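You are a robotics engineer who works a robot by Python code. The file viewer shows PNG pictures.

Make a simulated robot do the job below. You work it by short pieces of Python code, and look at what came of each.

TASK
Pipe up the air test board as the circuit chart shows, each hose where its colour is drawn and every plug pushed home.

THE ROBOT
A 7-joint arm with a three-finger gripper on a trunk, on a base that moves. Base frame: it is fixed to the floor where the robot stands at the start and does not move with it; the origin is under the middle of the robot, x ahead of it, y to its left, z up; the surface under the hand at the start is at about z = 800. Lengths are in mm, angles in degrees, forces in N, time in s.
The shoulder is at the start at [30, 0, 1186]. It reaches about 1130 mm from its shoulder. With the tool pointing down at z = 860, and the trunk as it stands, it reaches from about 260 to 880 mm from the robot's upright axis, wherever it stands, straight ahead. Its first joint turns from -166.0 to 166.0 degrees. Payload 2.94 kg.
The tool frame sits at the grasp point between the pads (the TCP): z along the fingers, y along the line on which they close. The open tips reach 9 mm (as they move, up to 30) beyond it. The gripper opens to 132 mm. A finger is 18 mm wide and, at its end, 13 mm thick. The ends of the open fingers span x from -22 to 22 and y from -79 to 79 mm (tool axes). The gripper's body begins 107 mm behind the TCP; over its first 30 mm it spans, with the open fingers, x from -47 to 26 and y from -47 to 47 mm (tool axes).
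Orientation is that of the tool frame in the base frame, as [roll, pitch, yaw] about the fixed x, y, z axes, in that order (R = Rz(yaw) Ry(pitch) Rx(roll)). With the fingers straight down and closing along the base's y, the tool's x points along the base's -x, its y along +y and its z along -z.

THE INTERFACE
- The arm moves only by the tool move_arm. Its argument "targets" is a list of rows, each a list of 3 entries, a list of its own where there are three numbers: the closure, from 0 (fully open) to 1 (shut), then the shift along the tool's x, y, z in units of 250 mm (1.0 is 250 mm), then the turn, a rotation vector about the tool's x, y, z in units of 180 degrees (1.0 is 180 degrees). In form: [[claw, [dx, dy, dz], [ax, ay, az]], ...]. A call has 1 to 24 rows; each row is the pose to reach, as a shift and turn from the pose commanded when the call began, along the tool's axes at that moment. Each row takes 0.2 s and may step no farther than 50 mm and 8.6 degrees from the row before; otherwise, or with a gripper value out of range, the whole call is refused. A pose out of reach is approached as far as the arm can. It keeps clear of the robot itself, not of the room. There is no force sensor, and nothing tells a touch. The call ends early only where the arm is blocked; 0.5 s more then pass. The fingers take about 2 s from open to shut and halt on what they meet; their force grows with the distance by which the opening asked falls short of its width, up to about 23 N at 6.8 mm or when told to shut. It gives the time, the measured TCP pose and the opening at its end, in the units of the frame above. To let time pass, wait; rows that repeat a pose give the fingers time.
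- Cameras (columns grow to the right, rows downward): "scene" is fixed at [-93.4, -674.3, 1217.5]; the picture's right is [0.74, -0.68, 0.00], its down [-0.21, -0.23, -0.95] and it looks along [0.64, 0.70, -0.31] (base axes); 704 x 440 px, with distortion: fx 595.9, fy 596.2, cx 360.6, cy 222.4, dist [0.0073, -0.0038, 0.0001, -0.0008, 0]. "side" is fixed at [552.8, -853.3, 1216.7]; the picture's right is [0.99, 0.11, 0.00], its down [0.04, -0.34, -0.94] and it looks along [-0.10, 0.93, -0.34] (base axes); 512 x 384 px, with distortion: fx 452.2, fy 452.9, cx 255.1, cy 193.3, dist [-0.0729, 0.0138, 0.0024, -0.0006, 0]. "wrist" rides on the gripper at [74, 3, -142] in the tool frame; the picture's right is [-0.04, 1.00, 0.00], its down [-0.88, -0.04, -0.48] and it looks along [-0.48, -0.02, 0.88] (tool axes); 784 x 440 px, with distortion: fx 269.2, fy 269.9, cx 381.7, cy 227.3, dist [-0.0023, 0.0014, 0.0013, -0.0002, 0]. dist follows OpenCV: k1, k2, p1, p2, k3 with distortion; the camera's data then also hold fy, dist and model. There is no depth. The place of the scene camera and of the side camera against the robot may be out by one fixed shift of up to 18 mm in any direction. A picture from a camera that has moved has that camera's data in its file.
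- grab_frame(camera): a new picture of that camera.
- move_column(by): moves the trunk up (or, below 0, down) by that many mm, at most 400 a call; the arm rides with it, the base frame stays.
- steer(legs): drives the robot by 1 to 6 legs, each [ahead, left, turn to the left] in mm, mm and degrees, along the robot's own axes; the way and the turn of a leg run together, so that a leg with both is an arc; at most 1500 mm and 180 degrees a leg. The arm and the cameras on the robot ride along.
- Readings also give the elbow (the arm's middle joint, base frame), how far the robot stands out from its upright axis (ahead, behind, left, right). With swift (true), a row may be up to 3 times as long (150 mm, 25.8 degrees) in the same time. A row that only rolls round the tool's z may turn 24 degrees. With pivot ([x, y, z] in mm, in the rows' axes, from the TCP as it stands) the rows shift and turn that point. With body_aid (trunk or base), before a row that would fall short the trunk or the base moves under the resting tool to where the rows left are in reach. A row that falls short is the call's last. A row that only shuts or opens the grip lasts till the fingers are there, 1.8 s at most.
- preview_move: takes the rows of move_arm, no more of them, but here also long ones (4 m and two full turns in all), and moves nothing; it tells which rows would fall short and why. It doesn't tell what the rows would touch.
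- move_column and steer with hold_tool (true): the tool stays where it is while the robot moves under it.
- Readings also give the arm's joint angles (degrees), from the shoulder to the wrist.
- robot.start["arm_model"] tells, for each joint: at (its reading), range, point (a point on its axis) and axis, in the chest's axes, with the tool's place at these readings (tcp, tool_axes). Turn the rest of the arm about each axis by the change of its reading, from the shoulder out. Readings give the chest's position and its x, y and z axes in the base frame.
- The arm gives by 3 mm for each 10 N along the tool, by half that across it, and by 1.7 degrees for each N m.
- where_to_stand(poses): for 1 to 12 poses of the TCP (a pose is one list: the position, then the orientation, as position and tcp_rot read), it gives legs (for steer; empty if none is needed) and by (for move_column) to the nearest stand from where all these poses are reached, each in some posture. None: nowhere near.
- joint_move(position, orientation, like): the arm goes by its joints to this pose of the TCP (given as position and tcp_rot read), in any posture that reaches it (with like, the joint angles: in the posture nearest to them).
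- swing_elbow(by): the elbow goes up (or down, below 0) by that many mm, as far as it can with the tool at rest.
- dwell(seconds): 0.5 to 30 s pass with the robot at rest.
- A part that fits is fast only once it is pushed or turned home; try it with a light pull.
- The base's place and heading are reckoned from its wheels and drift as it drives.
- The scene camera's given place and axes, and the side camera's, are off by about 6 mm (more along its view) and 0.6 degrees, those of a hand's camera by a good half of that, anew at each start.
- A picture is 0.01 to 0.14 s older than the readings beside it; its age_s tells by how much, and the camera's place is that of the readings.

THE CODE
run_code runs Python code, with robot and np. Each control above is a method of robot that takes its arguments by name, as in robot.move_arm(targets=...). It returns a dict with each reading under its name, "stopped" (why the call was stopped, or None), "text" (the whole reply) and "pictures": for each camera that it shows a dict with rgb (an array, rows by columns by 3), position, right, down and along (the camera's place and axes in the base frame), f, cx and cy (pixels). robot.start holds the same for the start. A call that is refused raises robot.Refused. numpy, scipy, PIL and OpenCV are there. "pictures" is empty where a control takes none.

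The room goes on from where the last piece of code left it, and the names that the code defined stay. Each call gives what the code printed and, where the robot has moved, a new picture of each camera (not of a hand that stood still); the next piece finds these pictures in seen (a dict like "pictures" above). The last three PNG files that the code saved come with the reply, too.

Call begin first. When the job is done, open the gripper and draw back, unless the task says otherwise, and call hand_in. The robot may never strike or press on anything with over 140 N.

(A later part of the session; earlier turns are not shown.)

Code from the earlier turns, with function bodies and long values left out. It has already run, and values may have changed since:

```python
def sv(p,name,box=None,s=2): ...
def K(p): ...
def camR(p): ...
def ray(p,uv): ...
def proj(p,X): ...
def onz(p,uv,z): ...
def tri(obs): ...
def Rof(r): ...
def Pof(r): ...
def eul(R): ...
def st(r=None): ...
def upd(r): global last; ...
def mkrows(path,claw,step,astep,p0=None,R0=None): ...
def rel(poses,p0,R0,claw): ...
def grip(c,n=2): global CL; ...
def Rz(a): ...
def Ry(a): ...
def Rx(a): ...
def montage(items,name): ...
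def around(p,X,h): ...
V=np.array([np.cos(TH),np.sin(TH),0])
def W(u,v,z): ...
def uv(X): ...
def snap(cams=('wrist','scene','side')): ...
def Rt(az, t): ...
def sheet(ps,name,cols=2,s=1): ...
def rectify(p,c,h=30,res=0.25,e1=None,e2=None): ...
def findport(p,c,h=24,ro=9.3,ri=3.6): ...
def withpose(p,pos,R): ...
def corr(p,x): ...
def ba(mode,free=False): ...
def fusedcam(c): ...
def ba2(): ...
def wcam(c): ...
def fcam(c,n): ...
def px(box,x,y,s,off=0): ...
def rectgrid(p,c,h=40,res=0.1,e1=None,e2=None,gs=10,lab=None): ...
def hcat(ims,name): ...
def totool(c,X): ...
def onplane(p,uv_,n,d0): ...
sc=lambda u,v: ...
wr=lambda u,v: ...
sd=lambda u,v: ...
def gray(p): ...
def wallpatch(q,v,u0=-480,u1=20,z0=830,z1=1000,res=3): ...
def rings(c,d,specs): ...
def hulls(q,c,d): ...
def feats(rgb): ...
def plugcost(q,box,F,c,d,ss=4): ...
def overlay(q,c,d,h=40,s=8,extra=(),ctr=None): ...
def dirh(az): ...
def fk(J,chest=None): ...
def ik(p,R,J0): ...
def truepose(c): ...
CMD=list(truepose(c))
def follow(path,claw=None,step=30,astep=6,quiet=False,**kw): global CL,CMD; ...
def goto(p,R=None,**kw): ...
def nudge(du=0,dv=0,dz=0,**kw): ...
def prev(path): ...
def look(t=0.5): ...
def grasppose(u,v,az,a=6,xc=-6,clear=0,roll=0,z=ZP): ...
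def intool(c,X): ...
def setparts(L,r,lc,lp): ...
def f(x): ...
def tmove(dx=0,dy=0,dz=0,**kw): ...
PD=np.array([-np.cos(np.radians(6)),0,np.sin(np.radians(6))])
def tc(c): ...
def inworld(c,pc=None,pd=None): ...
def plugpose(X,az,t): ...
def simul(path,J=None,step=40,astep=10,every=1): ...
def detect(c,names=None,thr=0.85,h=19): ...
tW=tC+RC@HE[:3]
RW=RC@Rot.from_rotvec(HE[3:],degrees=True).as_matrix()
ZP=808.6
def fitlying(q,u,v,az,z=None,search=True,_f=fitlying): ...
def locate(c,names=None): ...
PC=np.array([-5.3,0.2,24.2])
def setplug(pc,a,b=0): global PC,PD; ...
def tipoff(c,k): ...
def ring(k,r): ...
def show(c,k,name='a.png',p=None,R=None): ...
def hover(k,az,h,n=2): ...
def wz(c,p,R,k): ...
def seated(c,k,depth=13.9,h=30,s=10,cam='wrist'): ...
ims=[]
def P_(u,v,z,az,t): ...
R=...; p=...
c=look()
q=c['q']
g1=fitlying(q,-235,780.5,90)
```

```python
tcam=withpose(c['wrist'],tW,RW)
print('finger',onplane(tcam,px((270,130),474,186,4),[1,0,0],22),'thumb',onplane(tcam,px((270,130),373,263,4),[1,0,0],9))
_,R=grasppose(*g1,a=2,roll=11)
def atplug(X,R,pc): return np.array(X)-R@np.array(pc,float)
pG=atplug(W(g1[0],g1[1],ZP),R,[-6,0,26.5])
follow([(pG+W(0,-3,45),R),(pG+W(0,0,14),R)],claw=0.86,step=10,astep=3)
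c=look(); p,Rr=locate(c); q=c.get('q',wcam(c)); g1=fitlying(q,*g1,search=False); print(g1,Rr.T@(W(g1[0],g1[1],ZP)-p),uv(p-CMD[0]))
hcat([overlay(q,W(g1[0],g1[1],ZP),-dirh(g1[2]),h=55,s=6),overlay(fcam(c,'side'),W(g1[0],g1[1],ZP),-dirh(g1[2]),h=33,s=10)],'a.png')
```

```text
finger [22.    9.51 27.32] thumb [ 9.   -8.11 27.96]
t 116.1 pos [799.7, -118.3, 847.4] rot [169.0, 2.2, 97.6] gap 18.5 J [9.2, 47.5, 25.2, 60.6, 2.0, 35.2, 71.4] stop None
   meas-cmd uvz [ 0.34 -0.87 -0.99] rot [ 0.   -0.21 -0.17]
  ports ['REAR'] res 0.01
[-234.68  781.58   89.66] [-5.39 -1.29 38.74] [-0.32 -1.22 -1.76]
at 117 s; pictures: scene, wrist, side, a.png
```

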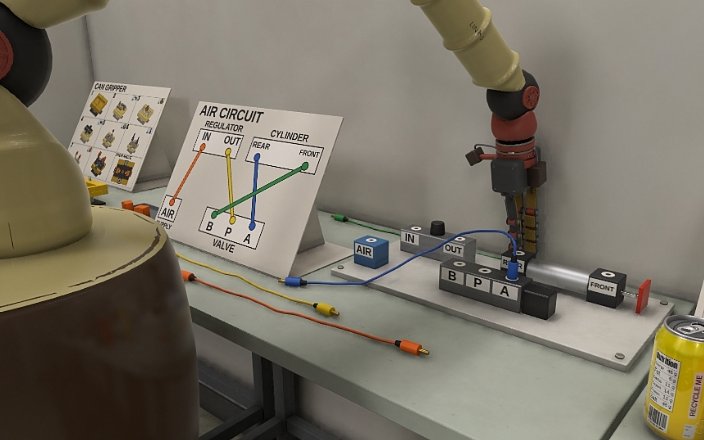

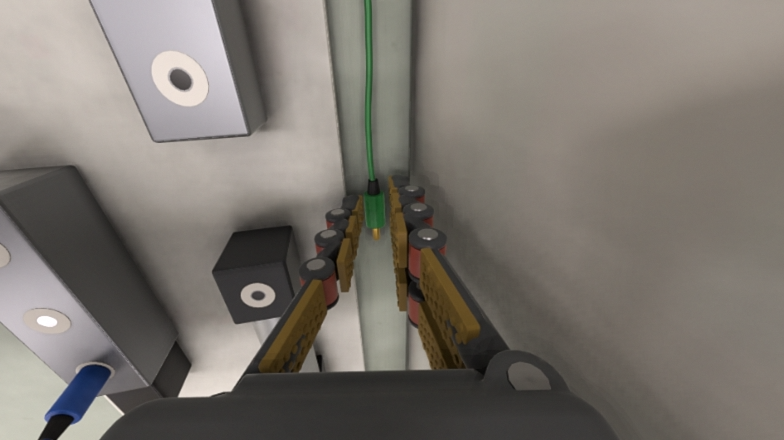

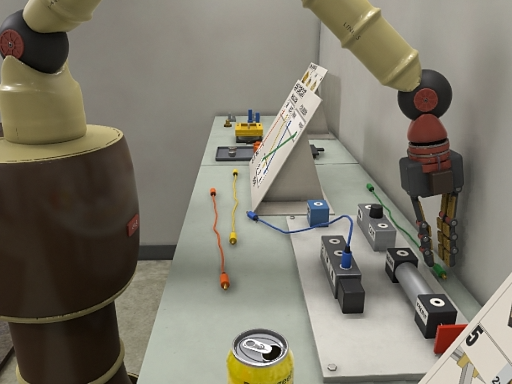

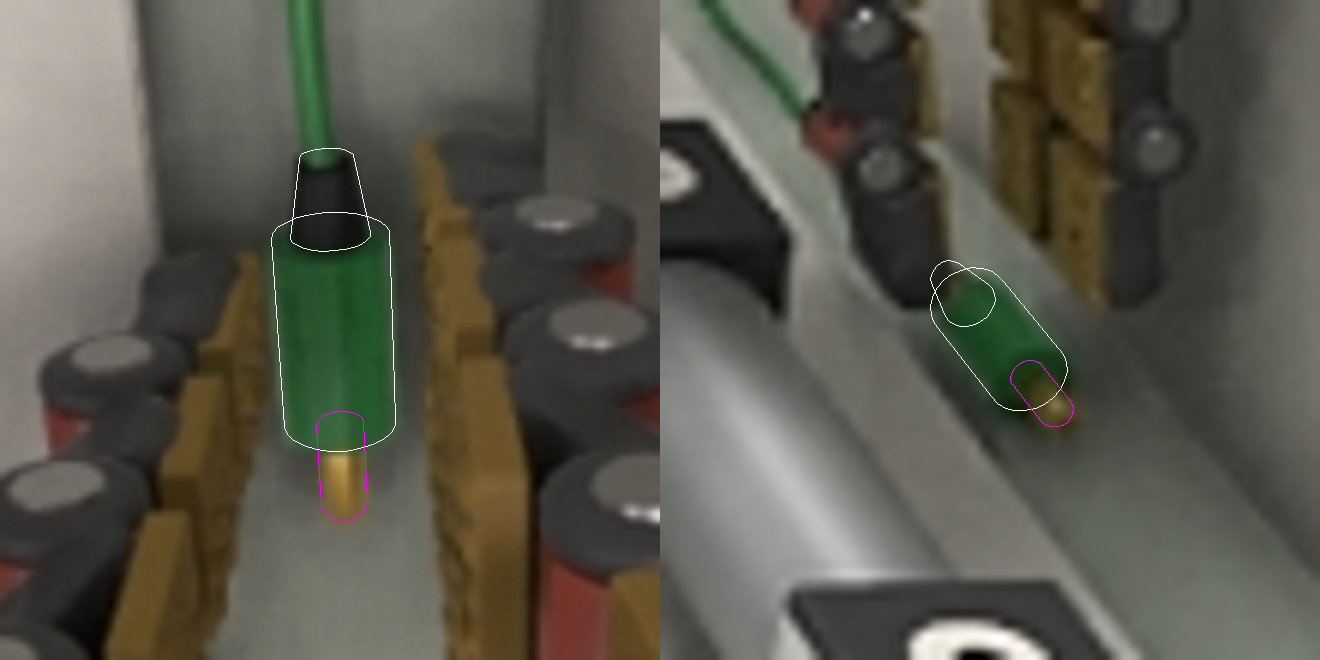

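```python
def plugrel(c,g):
    p,Rr=locate(c); q=c.get('q',wcam(c)); g=fitlying(q,*g,search=False); print('  plug',g,'in tool',Rr.T@(W(g[0],g[1],ZP)-p),'lag',uv(p-CMD[0])); return g,q
nudge(du=0.5,dv=3.2,dz=-3,step=2,quiet=True); c=look(); g1,q=plugrel(c,g1)
ims=[]
for dz in (-4,-3,-2,-2):
    nudge(dz=dz,step=1.5,quiet=True); c=look(); g1,q=plugrel(c,g1); ims.append(overlay(fcam(c,'side'),W(g1[0],g1[1],ZP),-dirh(g1[2]),h=24,s=10))
hcat(ims[1:]+[overlay(q,W(g1[0],g1[1],ZP),-dirh(g1[2]),h=48,s=5)],'a.png')
```

```text
ports ['REAR'] res 0.01
  plug [-234.84  782.18   89.09] in tool [-5.24 -3.36 36.  ] lag [-1.25 -1.31 -1.05]
  ports ['REAR'] res 0.01
  plug [-234.7   781.93   89.04] in tool [-5.75 -2.77 33.21] lag [-0.72 -1.58  0.08]
  ports ['REAR'] res 0.01
  plug [-234.36  782.57   89.41] in tool [-6.52 -1.8  29.66] lag [ 0.24 -1.23 -0.61]
  ports ['REAR'] res 0.01
  plug [-234.55  783.02   89.24] in tool [-7.14 -1.64 28.78] lag [ 0.67 -0.74  0.47]
  ports ['REAR'] res 0.01
  plug [-234.56  783.65   89.69] in tool [-6.47 -1.19 28.17] lag [-0.05 -0.47  1.8 ]
at 123 s; pictures: scene, wrist, side, a.png
```

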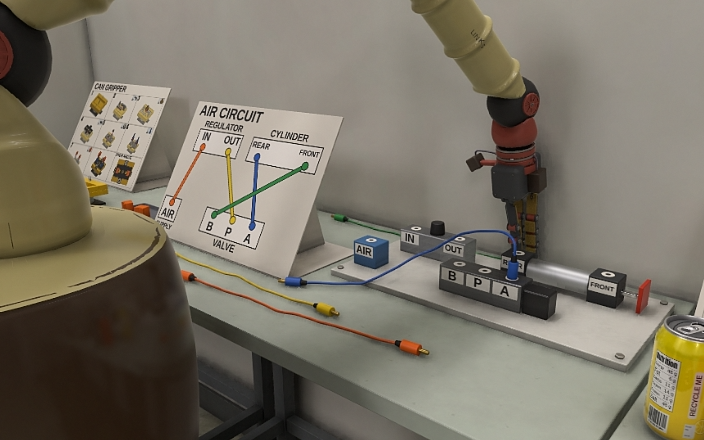

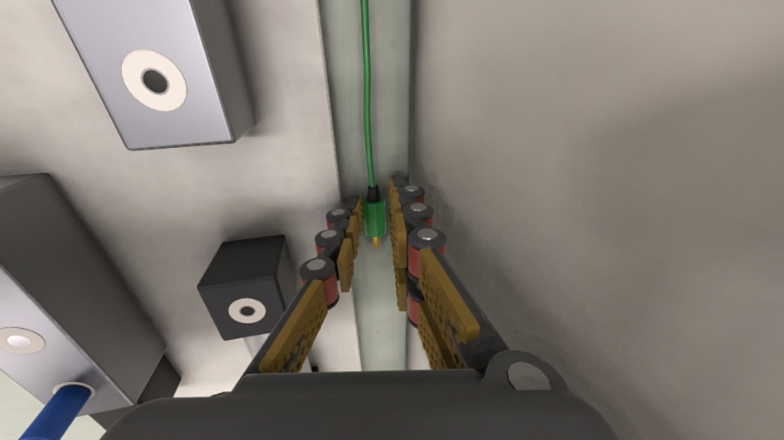

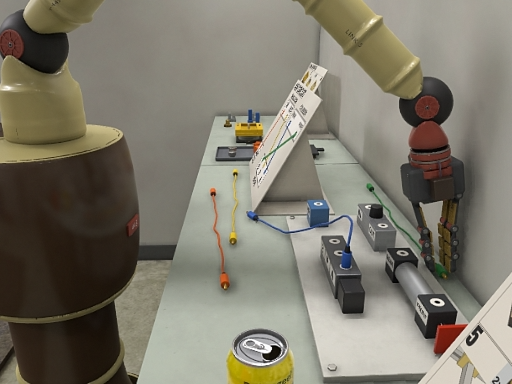

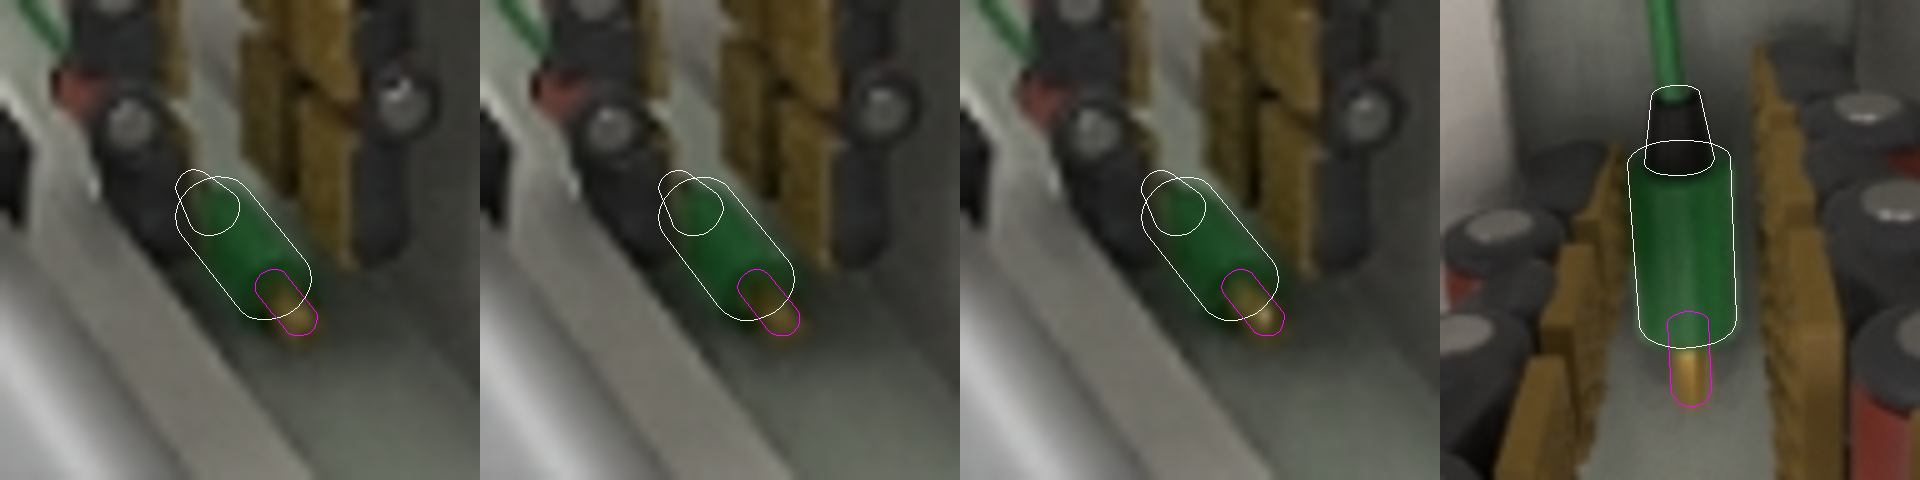

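```python
ims=[]
for dv,dz in ((1.5,0),(0.3,-1.5),(0,-1.5)):
    nudge(dv=dv,dz=dz,step=1.5,quiet=True); c=look(); g1,q=plugrel(c,g1); ims.append(overlay(fcam(c,'side'),W(g1[0],g1[1],ZP),-dirh(g1[2]),h=24,s=10))
hcat(ims+[overlay(q,W(g1[0],g1[1],ZP),-dirh(g1[2]),h=48,s=5)],'a.png')
```

```text
ports ['REAR'] res 0.0
  plug [-234.53  785.31   90.11] in tool [-6.34  0.36 26.89] lag [-0.2  -1.57  0.26]
  ports ['REAR'] res 0.0
  plug [-234.4   785.97   90.44] in tool [-6.19  0.32 25.59] lag [-0.27 -0.92  0.5 ]
  ports ['REAR'] res 0.0
  plug [-234.61  785.92   90.42] in tool [-6.77  1.16 23.5 ] lag [ 0.   -1.4  -0.23]
at 127 s; pictures: scene, wrist, side, a.png
```

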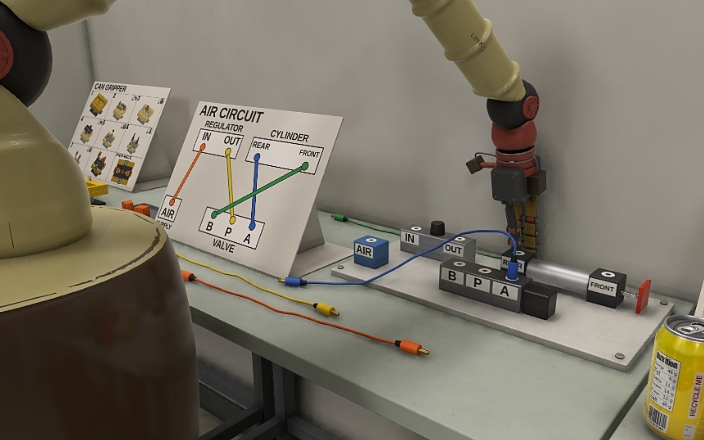

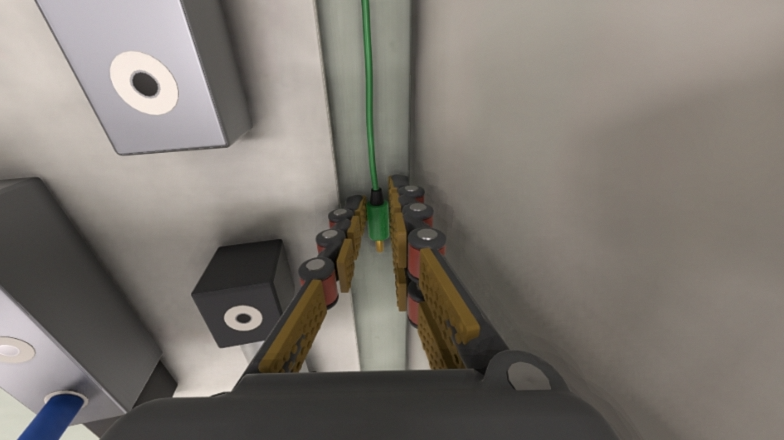

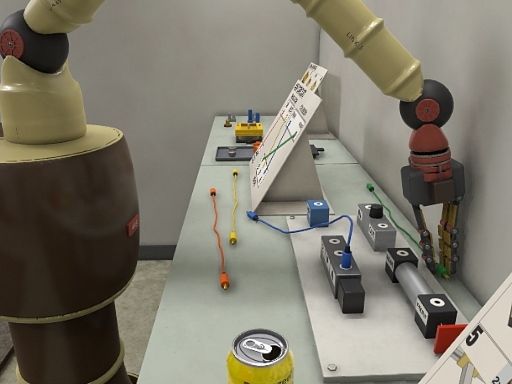

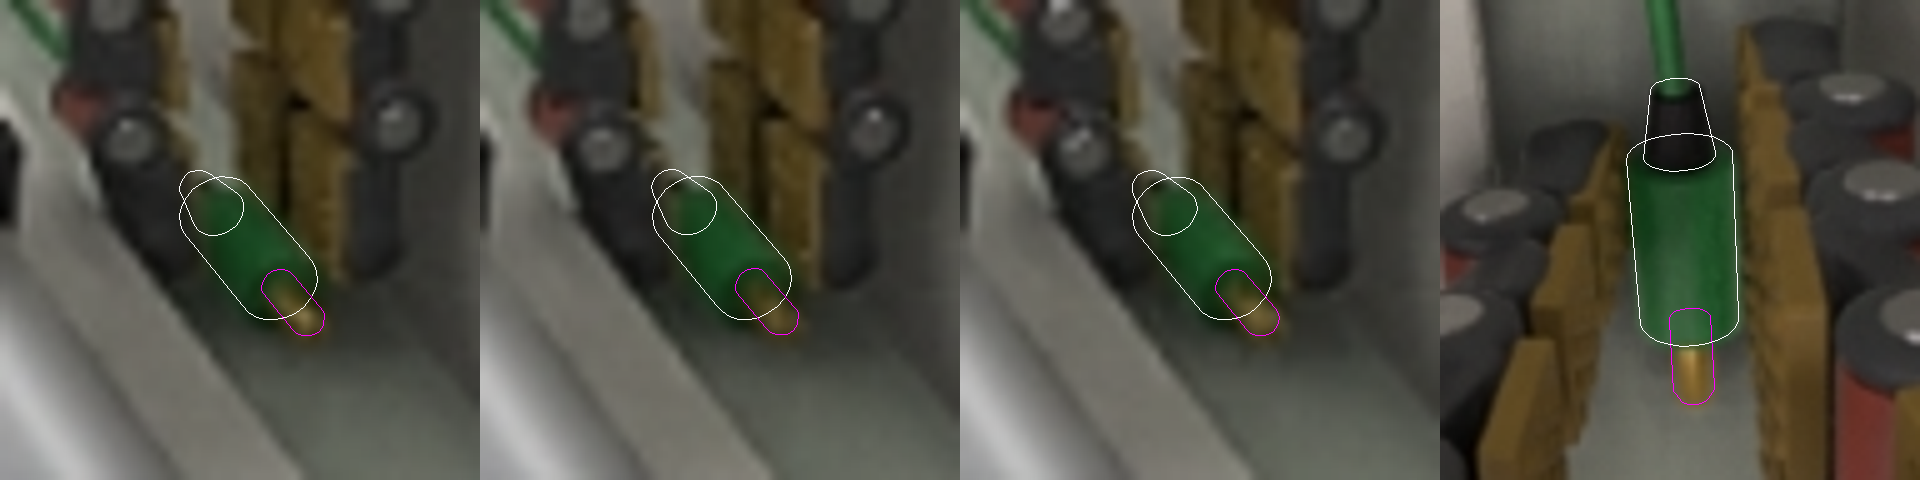

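```python
grip(1.0,5)
c=look(); g1,q=plugrel(c,g1); GA=c
follow([(CMD[0]+W(0,-1,12),CMD[1]),(CMD[0]+W(10,-10,60),CMD[1])],step=8)
c=look(); setplug([-6.8,0.2,24.3],2)
hcat([overlay(tc(GA),PC,PD),overlay(tc(c),PC,PD),overlay(fcam(c,'side'),*inworld(c),h=32,s=10)],'a.png')
```

```text
t 128.2 pos [805.3, -117.4, 831.2] rot [169.0, 2.2, 97.6] gap 14.8 J [9.0, 49.5, 25.0, 59.1, 1.9, 34.8, 71.6] stop None
  ports ['REAR'] res 0.0
  plug [-234.65  784.74   89.81] in tool [-6.88  0.2  23.4 ] lag [ 0.07 -1.59 -0.14]
t 130.9 pos [792.8, -108.7, 890.8] rot [169.0, 2.3, 97.6] gap 14.8 J [8.5, 42.6, 25.1, 63.6, 1.6, 37.0, 72.4] stop None
   meas-cmd uvz [ 0.3  -1.39 -0.59] rot [ 0.   -0.31 -0.19]
at 131 s; pictures: scene, wrist, side, a.png
```

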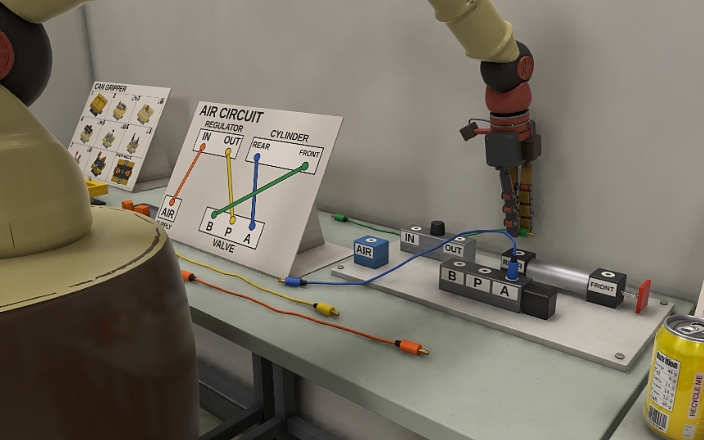

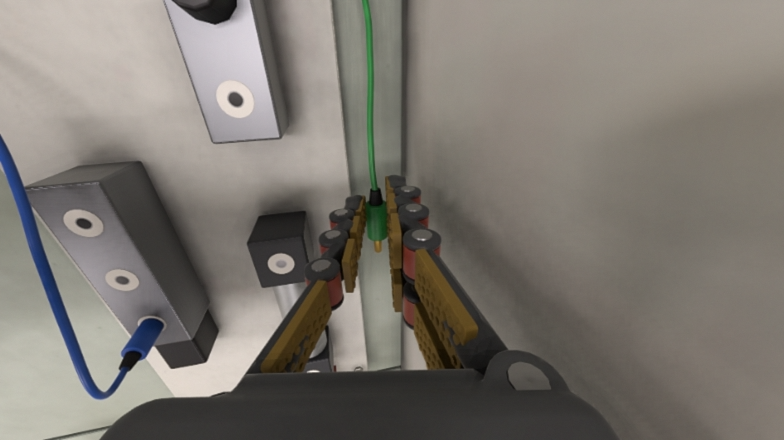

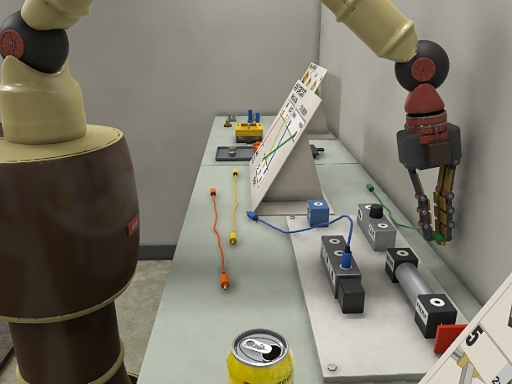

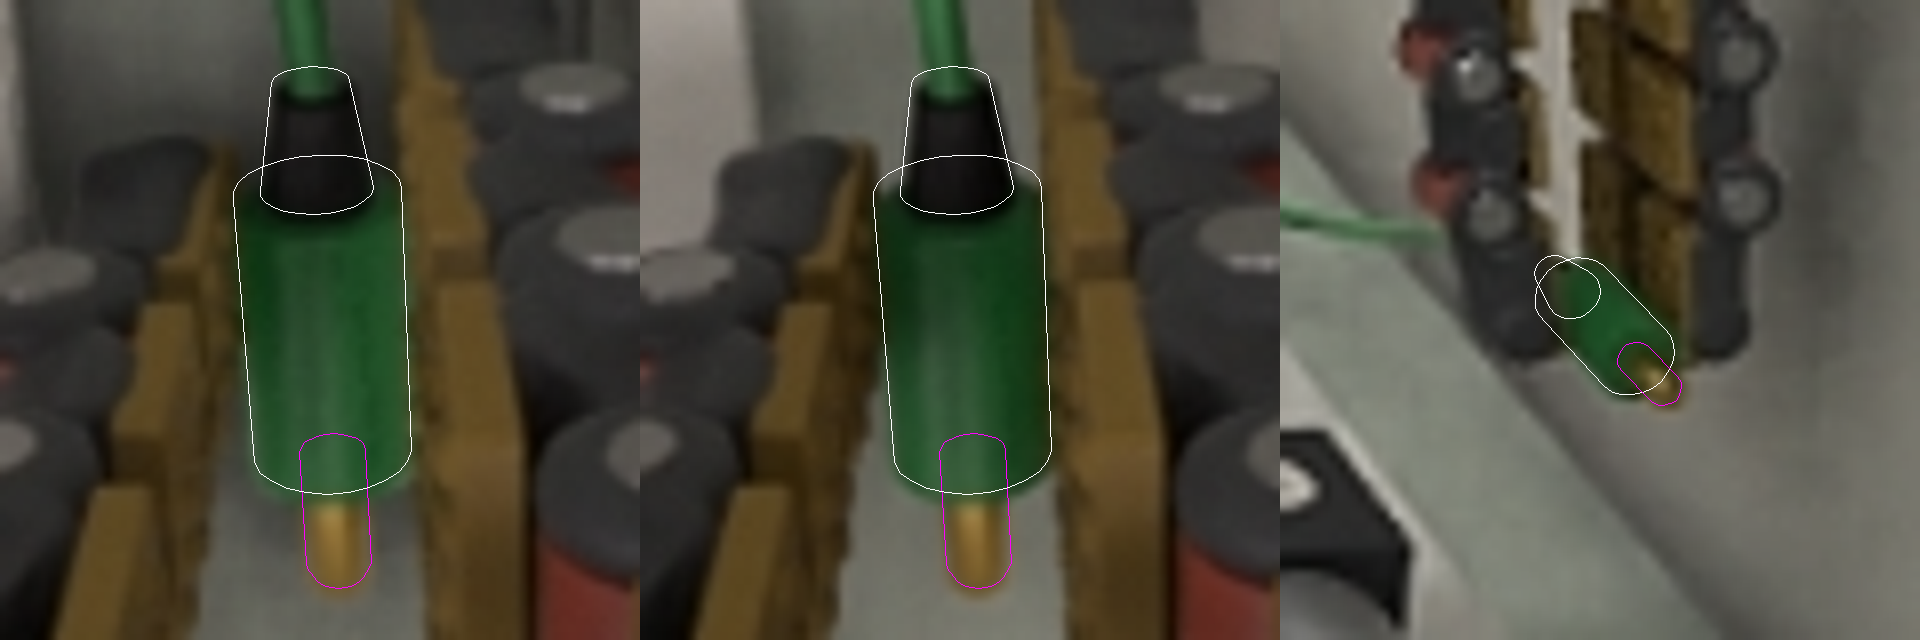

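```python
setplug([-7.7,0.3,24.6],2)
Rg=CMD[1].copy()
path=[(atplug(W(-150,755,1000),Rg,PC),Rg),P_(-90,740,1100,65,25),P_(-70,740,1180,40,55),P_(-70,735,1250,20,80)]
simul(path,every=2); prev(path)
follow(path[:3],step=20,astep=4)
c=look(1.0)
```

```text
[ 7. 40. 25. 65.  2. 39. 74.] 0.0 tcp [-198.  766.  924.] wrist [-189.  715. 1187.] elbow [ -98.  384. 1420.]
[ 5. 33. 24. 70.  1. 42. 77.] 0.0 tcp [-160.  755.  991.] wrist [-151.  704. 1254.] elbow [ -74.  356. 1466.]
[ 4. 29. 22. 70.  8. 50. 79.] 0.0 tcp [-129.  747. 1049.] wrist [-148.  701. 1313.] elbow [ -68.  336. 1493.]
[ 7. 28. 20. 69. 22. 59. 83.] 0.0 tcp [-105.  741. 1100.] wrist [-181.  697. 1353.] elbow [ -80.  324. 1505.]
[11. 23. 21. 74. 37. 59. 83.] 0.0 tcp [ -90.  736. 1144.] wrist [-210.  657. 1370.] elbow [ -88.  293. 1527.]
[14. 14. 27. 82. 59. 52. 76.] 0.0 tcp [ -83.  730. 1182.] wrist [-223.  591. 1363.] elbow [ -87.  247. 1551.]
[15.  4. 34. 89. 83. 48. 63.] 0.0 tcp [ -79.  724. 1216.] wrist [-213.  531. 1345.] elbow [ -75.  206. 1563.]
[ 14.  -5.  42.  94. 108.  48.  47.] 0.0 tcp [ -78.  717. 1246.] wrist [-186.  483. 1321.] elbow [ -59.  173. 1565.]
every row is in reach
t 137.9 pos [729.6, 23.0, 1199.6] rot [179.9, -54.9, 47.8] gap 14.8 J [14.4, 8.4, 29.7, 87.2, 71.3, 50.0, 70.2] stop None
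   meas-cmd uvz [ 2.39 -1.92 -0.82] rot [-0.18 -0.1   0.06]
at 139 s; pictures: scene, wrist, side
```

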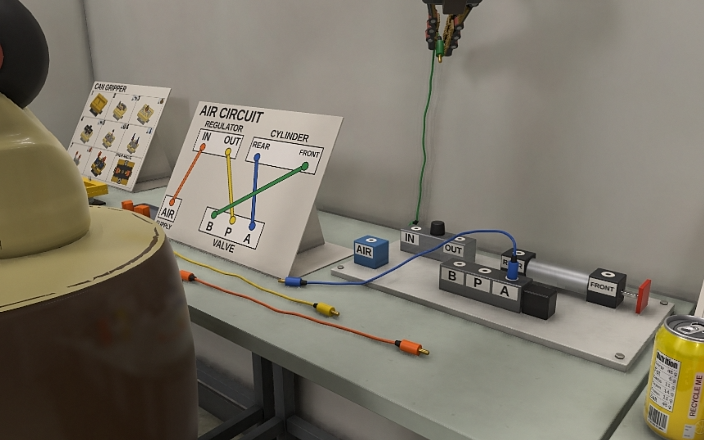

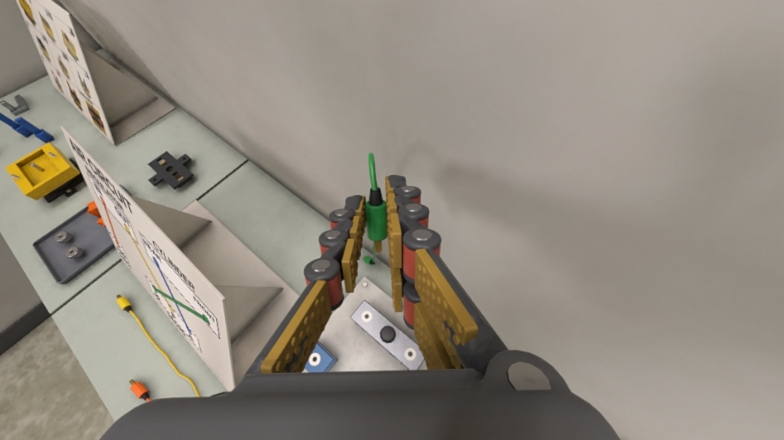

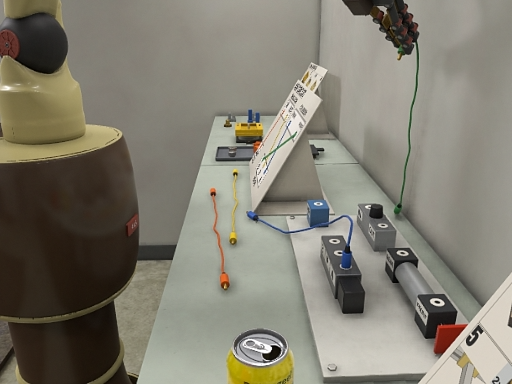

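```python
path=[P_(-70,730,1330,40,55),P_(-400,700,1330,40,55),P_(-410,560,1330,40,55),P_(-380,430,1310,40,55)]
simul(path,every=3); prev(path)
follow(path[:2],step=15,astep=4)
c=look(1.5)
```

```text
[15.  8. 27. 86. 68. 52. 75.] 0.0 tcp [ -80.  725. 1238.] wrist [-221.  557. 1392.] elbow [ -77.  211. 1570.]
[15.  6. 20. 83. 60. 58. 89.] 0.0 tcp [ -80.  718. 1350.] wrist [-221.  550. 1504.] elbow [ -64.  177. 1595.]
[25. 12. 18. 76. 58. 67. 86.] 0.0 tcp [-190.  708. 1350.] wrist [-331.  540. 1504.] elbow [-109.  197. 1580.]
[33. 22. 15. 65. 57. 76. 85.] 0.0 tcp [-300.  698. 1350.] wrist [-441.  530. 1504.] elbow [-169.  220. 1551.]
[40. 36.  9. 50. 55. 86. 87.] 0.0 tcp [-410.  688. 1350.] wrist [-551.  520. 1504.] elbow [-241.  244. 1499.]
[48. 24. 14. 63. 55. 88. 78.] 0.0 tcp [-417.  583. 1350.] wrist [-559.  415. 1504.] elbow [-218.  181. 1544.]
[55. 14. 18. 75. 53. 90. 69.] 0.0 tcp [-405.  483. 1340.] wrist [-546.  315. 1494.] elbow [-185.  127. 1575.]
every row is in reach
t 147.6 pos [734.7, -311.3, 1349.9] rot [-180.0, -54.9, 47.9] gap 14.8 J [40.5, 34.1, 9.5, 52.2, 55.2, 85.4, 85.8] stop None
   meas-cmd uvz [ 0.56 -2.81 -0.52] rot [ 0.  -0.1  0. ]
at 149 s; pictures: scene, wrist, side
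```

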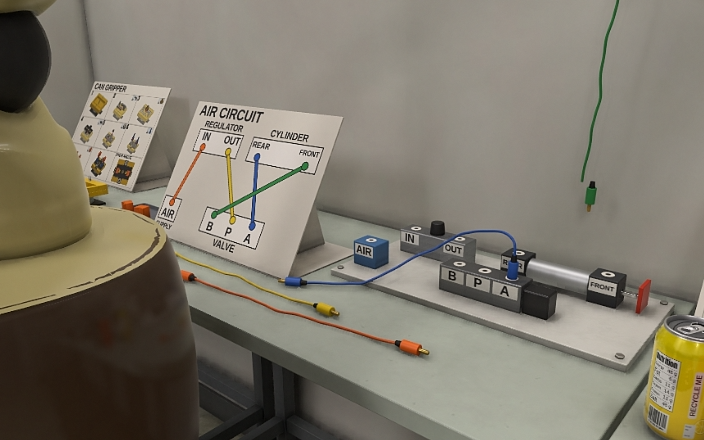

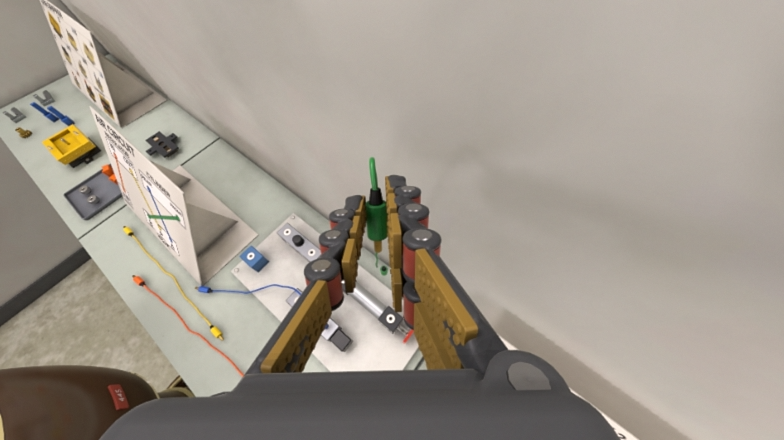

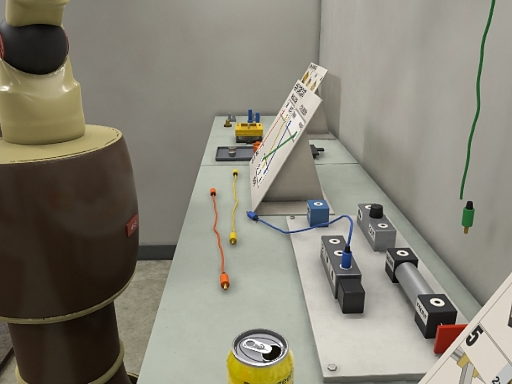

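```python
A=[]
for t in (0.5,4,6):
    c=look(t); A.append((c['scene'],(550,140,640,230),5))
montage(A+[(c['side'],(425,165,512,255),5)],'a.png')
```

```text
at 162 s; pictures: scene, wrist, side, a.png
```

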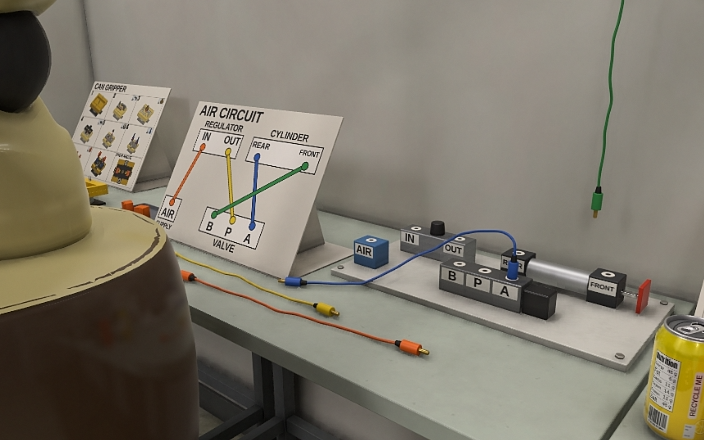

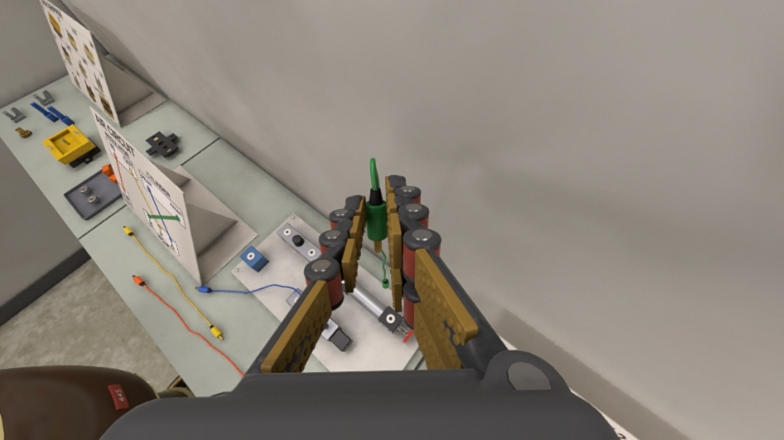

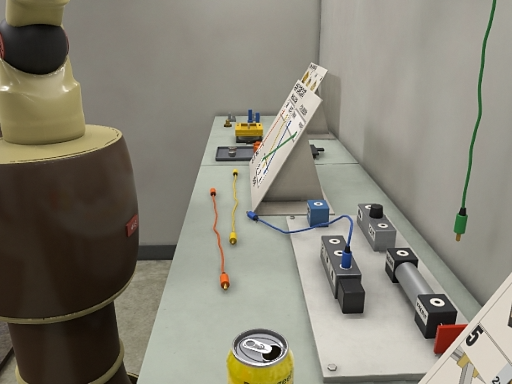

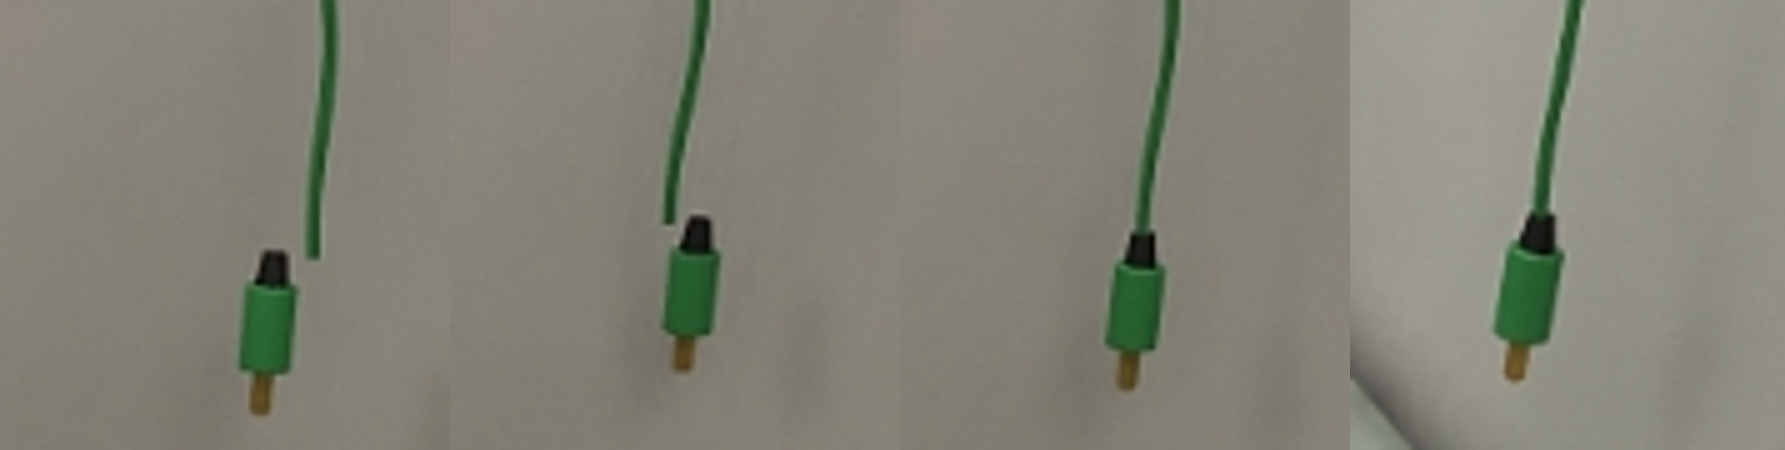

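```python
X,e=tri([(fcam(c,'scene'),(595,218)),(fcam(c,'side'),(458,241))]); off=uv(X-inworld(c)[0]); print(uv(X),e,off)
follow([P_(-405,560,1310,40,55),P_(-370,425,1290,40,55),P_(-365,425,815-off[2],40,55)],step=10,astep=4)
c=look(3)
```

```text
[-363.82  738.42  927.9 ] [[-0.0, -0.2], [-0.0, 0.2]] [  36.05   41.03 -401.2 ]
t 171.8 pos [459.4, -315.6, 1236.8] rot [-180.0, -54.9, 47.9] gap 14.8 J [59.6, 6.3, 26.0, 90.0, 51.7, 84.3, 53.9] stop None
   meas-cmd uvz [-0.86 -1.09  0.19] rot [ 0.  -0.1  0. ]
at 175 s; pictures: scene, wrist, side
```

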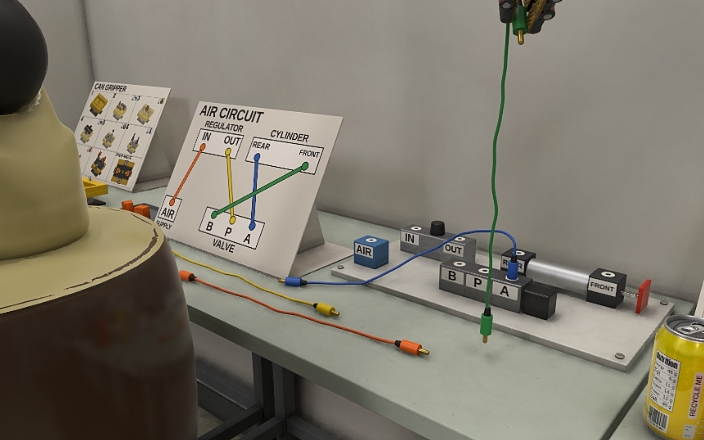

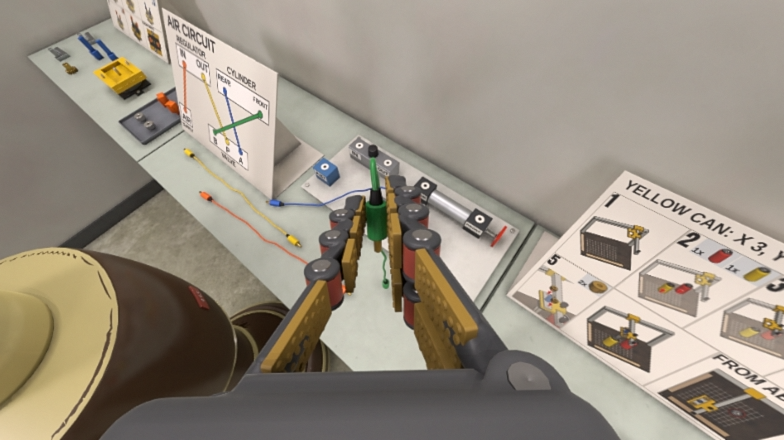

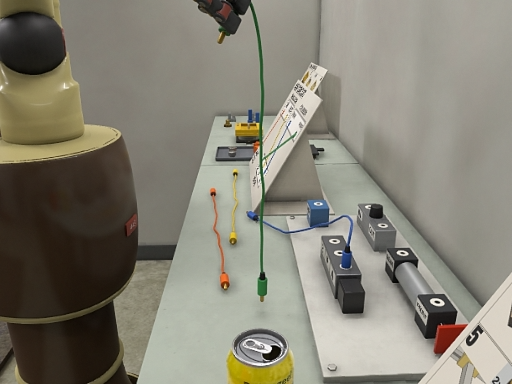

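```python
follow([P_(-368,405,1212,40,55),P_(-368,440,1195,40,55),P_(-372,490,1165,40,55),P_(-380,560,1100,40,58)],step=10,astep=3)
c=look(1)
```

```text
t 182.4 pos [593.7, -311.8, 1117.2] rot [179.9, -57.7, 48.2] gap 14.8 J [49.5, 22.6, 28.6, 79.8, 60.7, 74.3, 50.6] stop None
   meas-cmd uvz [ 0.12 -1.74 -2.37] rot [ 0.15 -0.3  -0.16]
at 183 s; pictures: scene, wrist, side
```

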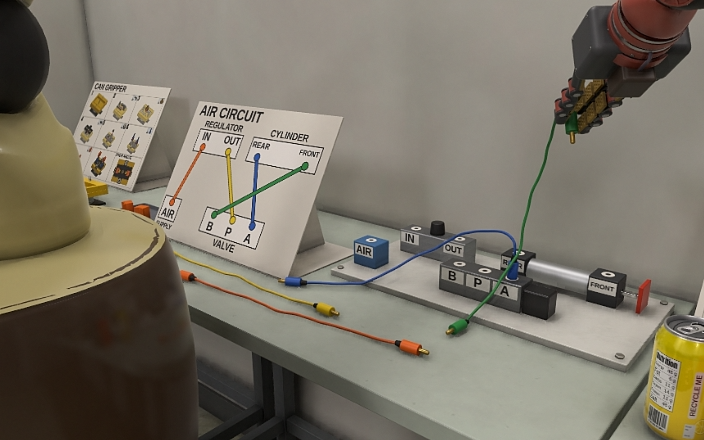

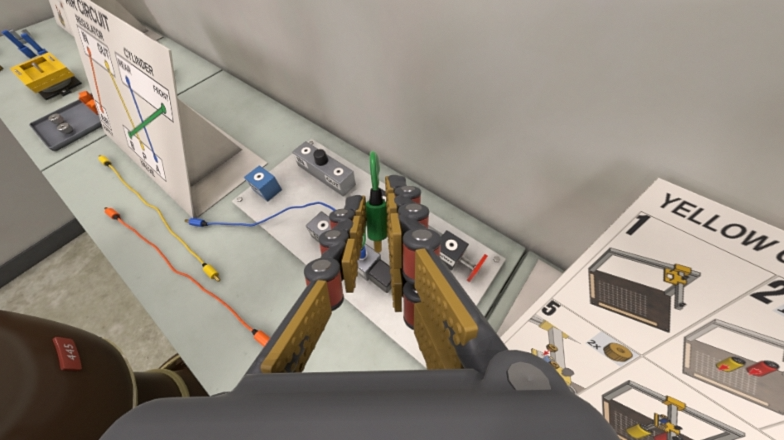

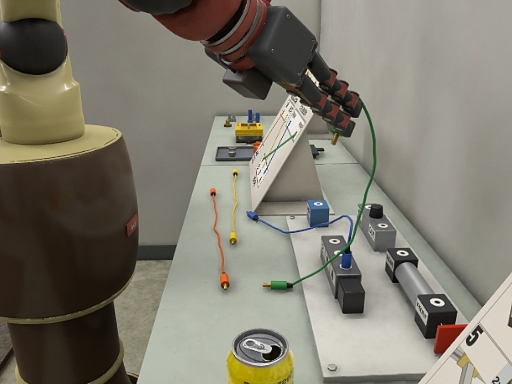

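```python
c1=c
follow([P_(-395,620,1040,25,72),P_(-403,670,990,8,86)],step=12,astep=3)
c=look(1); p,R=locate(c)
hcat([overlay(tc(c),PC,PD,h=30),overlay(fcam(c1,'scene'),*inworld(c1),h=24,s=10),overlay(fcam(c1,'side'),*inworld(c1),h=24,s=10),overlay(fcam(c,'side'),p+R@PC,R@PD,h=24,s=10)],'a.png')
```

```text
t 189.6 pos [694.9, -313.2, 997.6] rot [177.9, -86.1, 17.9] gap 14.8 J [43.6, 33.9, 44.1, 78.4, 117.3, 74.8, 20.6] stop None
   meas-cmd uvz [ 0.31 -0.93 -1.8 ] rot [-0.1   0.1  -0.14]
  ports ['IN', 'OUT', 'B', 'REAR', 'FRONT'] res 0.15
at 191 s; pictures: scene, wrist, side, a.png
```

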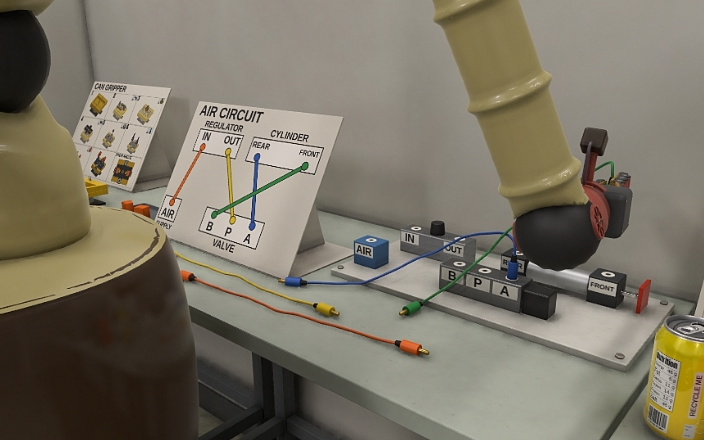

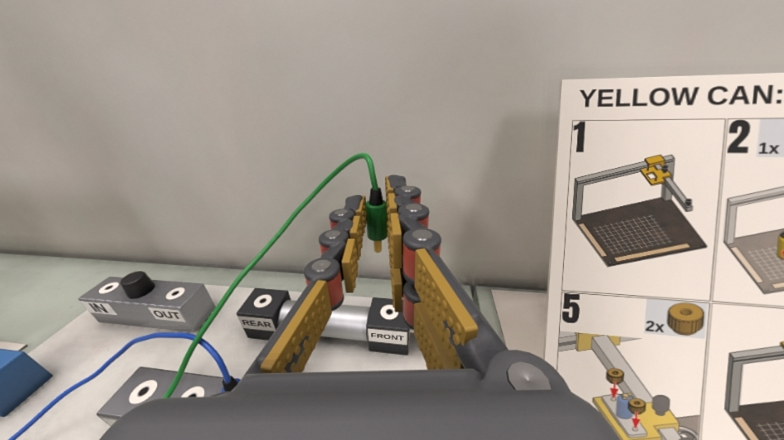

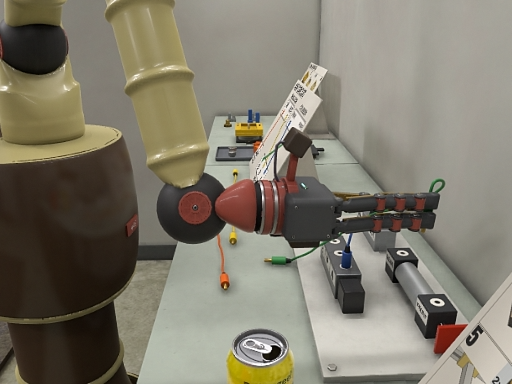

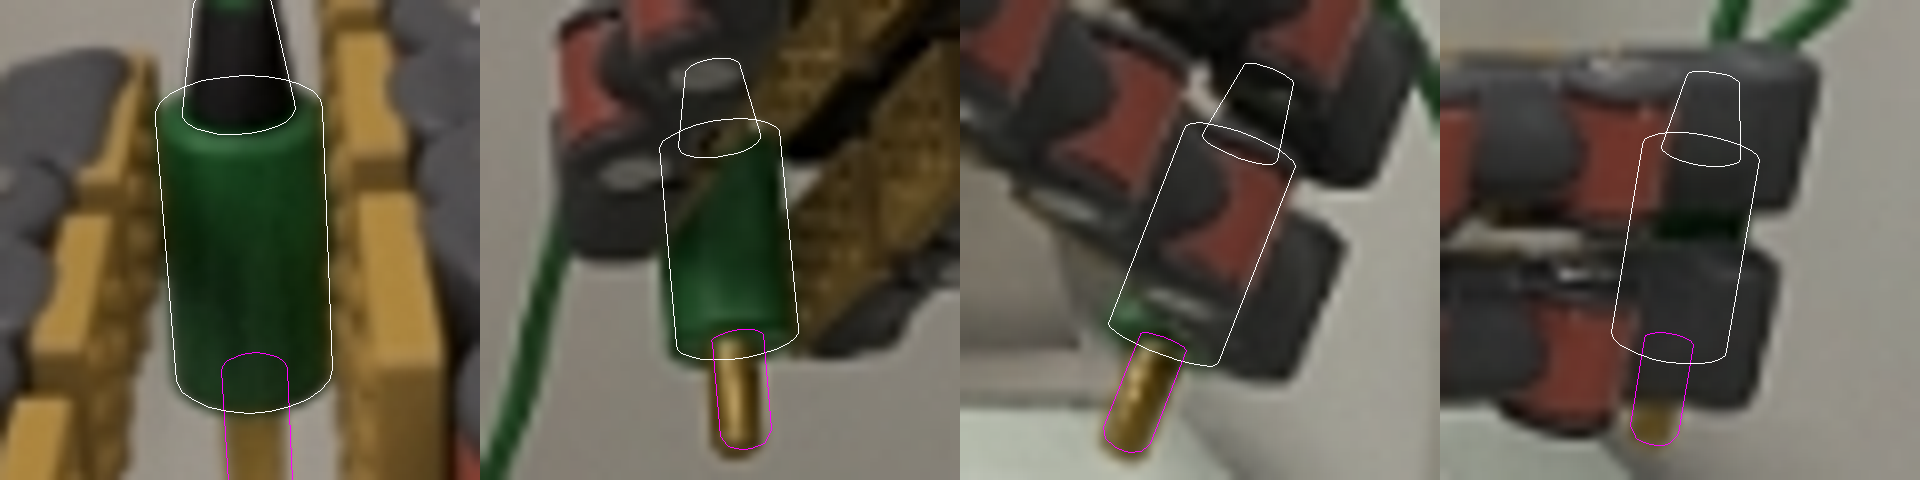

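```python
path=[P_(-400,600,1090,8,86),P_(-430,500,1150,8,86),P_(-470,450,1165,8,86)]
simul(path,every=2); prev(path)
follow(path,step=12,astep=3)
c=look(1)
```

```text
[ 45.  31.  44.  81. 116.  75.  22.] 0.0 tcp [-405.  629. 1024.] wrist [-442.  364. 1043.] elbow [-277.  237. 1402.]
[ 48.  23.  44.  87. 112.  75.  24.] 0.0 tcp [-404.  594. 1074.] wrist [-441.  329. 1093.] elbow [-262.  205. 1446.]
[ 52.  17.  43.  92. 108.  76.  26.] 0.0 tcp [-411.  551. 1114.] wrist [-448.  286. 1133.] elbow [-250.  171. 1479.]
[ 58.  13.  42.  95. 102.  78.  29.] 0.0 tcp [-426.  501. 1144.] wrist [-463.  236. 1163.] elbow [-243.  137. 1501.]
[64. 12. 40. 95. 96. 81. 32.] 0.0 tcp [-453.  451. 1167.] wrist [-490.  186. 1186.] elbow [-246.  108. 1511.]
every row is in reach
t 197.2 pos [485.1, -410.6, 1171.7] rot [177.9, -86.1, 17.9] gap 14.8 J [67.8, 12.8, 39.5, 93.6, 93.1, 83.2, 33.8] stop None
   meas-cmd uvz [-0.33 -2.13 -2.7 ] rot [-0.1   0.1  -0.14]
at 198 s; pictures: scene, wrist, side
```

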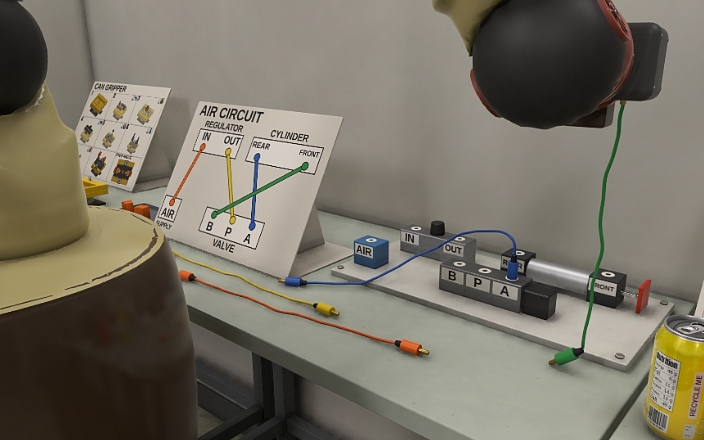

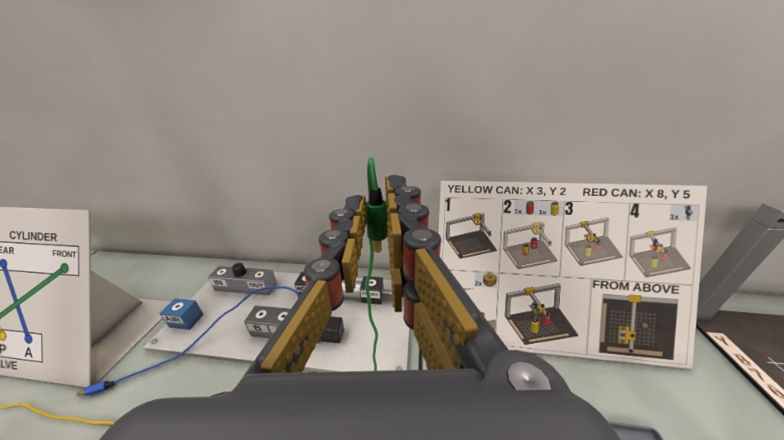

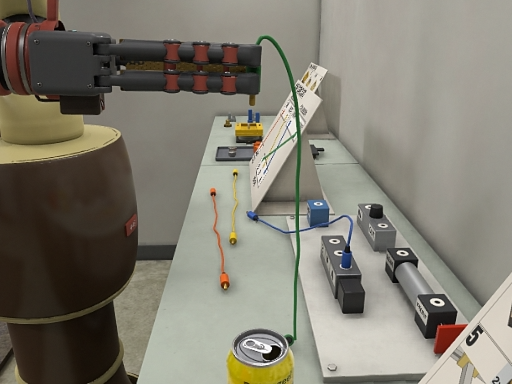

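```python
follow([P_(-450,520,1150,4,87),P_(-425,620,1110,2,88),P_(-408,690,1040,0,88),P_(-404,700,960,0,88)],step=10,astep=3)
c=look(1)
```

```text
t 209.6 pos [724.9, -306.4, 968.1] rot [-174.6, -88.2, 2.6] gap 14.8 J [38.8, 37.4, 46.0, 76.4, 130.9, 74.8, 15.2] stop None
   meas-cmd uvz [ 0.57  0.22 -0.45] rot [0.1  0.21 0.17]
at 211 s; pictures: scene, wrist, side
```

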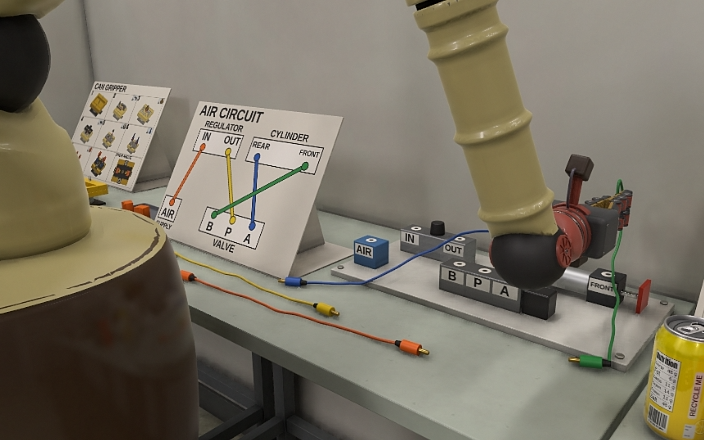

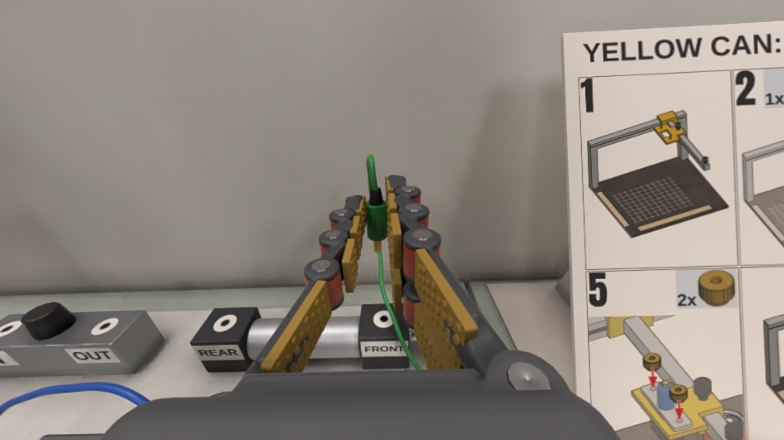

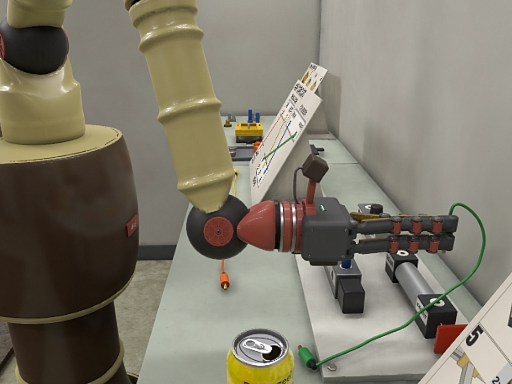

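```python
follow([P_(-440,700,960,0,88),P_(-440,700,915,0,88),P_(-404,700,905,0,88)],step=6,astep=3)
c=look(1)
```

```text
t 215.5 pos [724.0, -305.4, 912.9] rot [-174.6, -88.1, 2.6] gap 14.8 J [38.9, 44.3, 46.4, 71.7, 131.4, 76.5, 13.2] stop None
   meas-cmd uvz [ 1.69 -0.53 -0.65] rot [0.1  0.11 0.18]
at 216 s; pictures: scene, wrist, side
```

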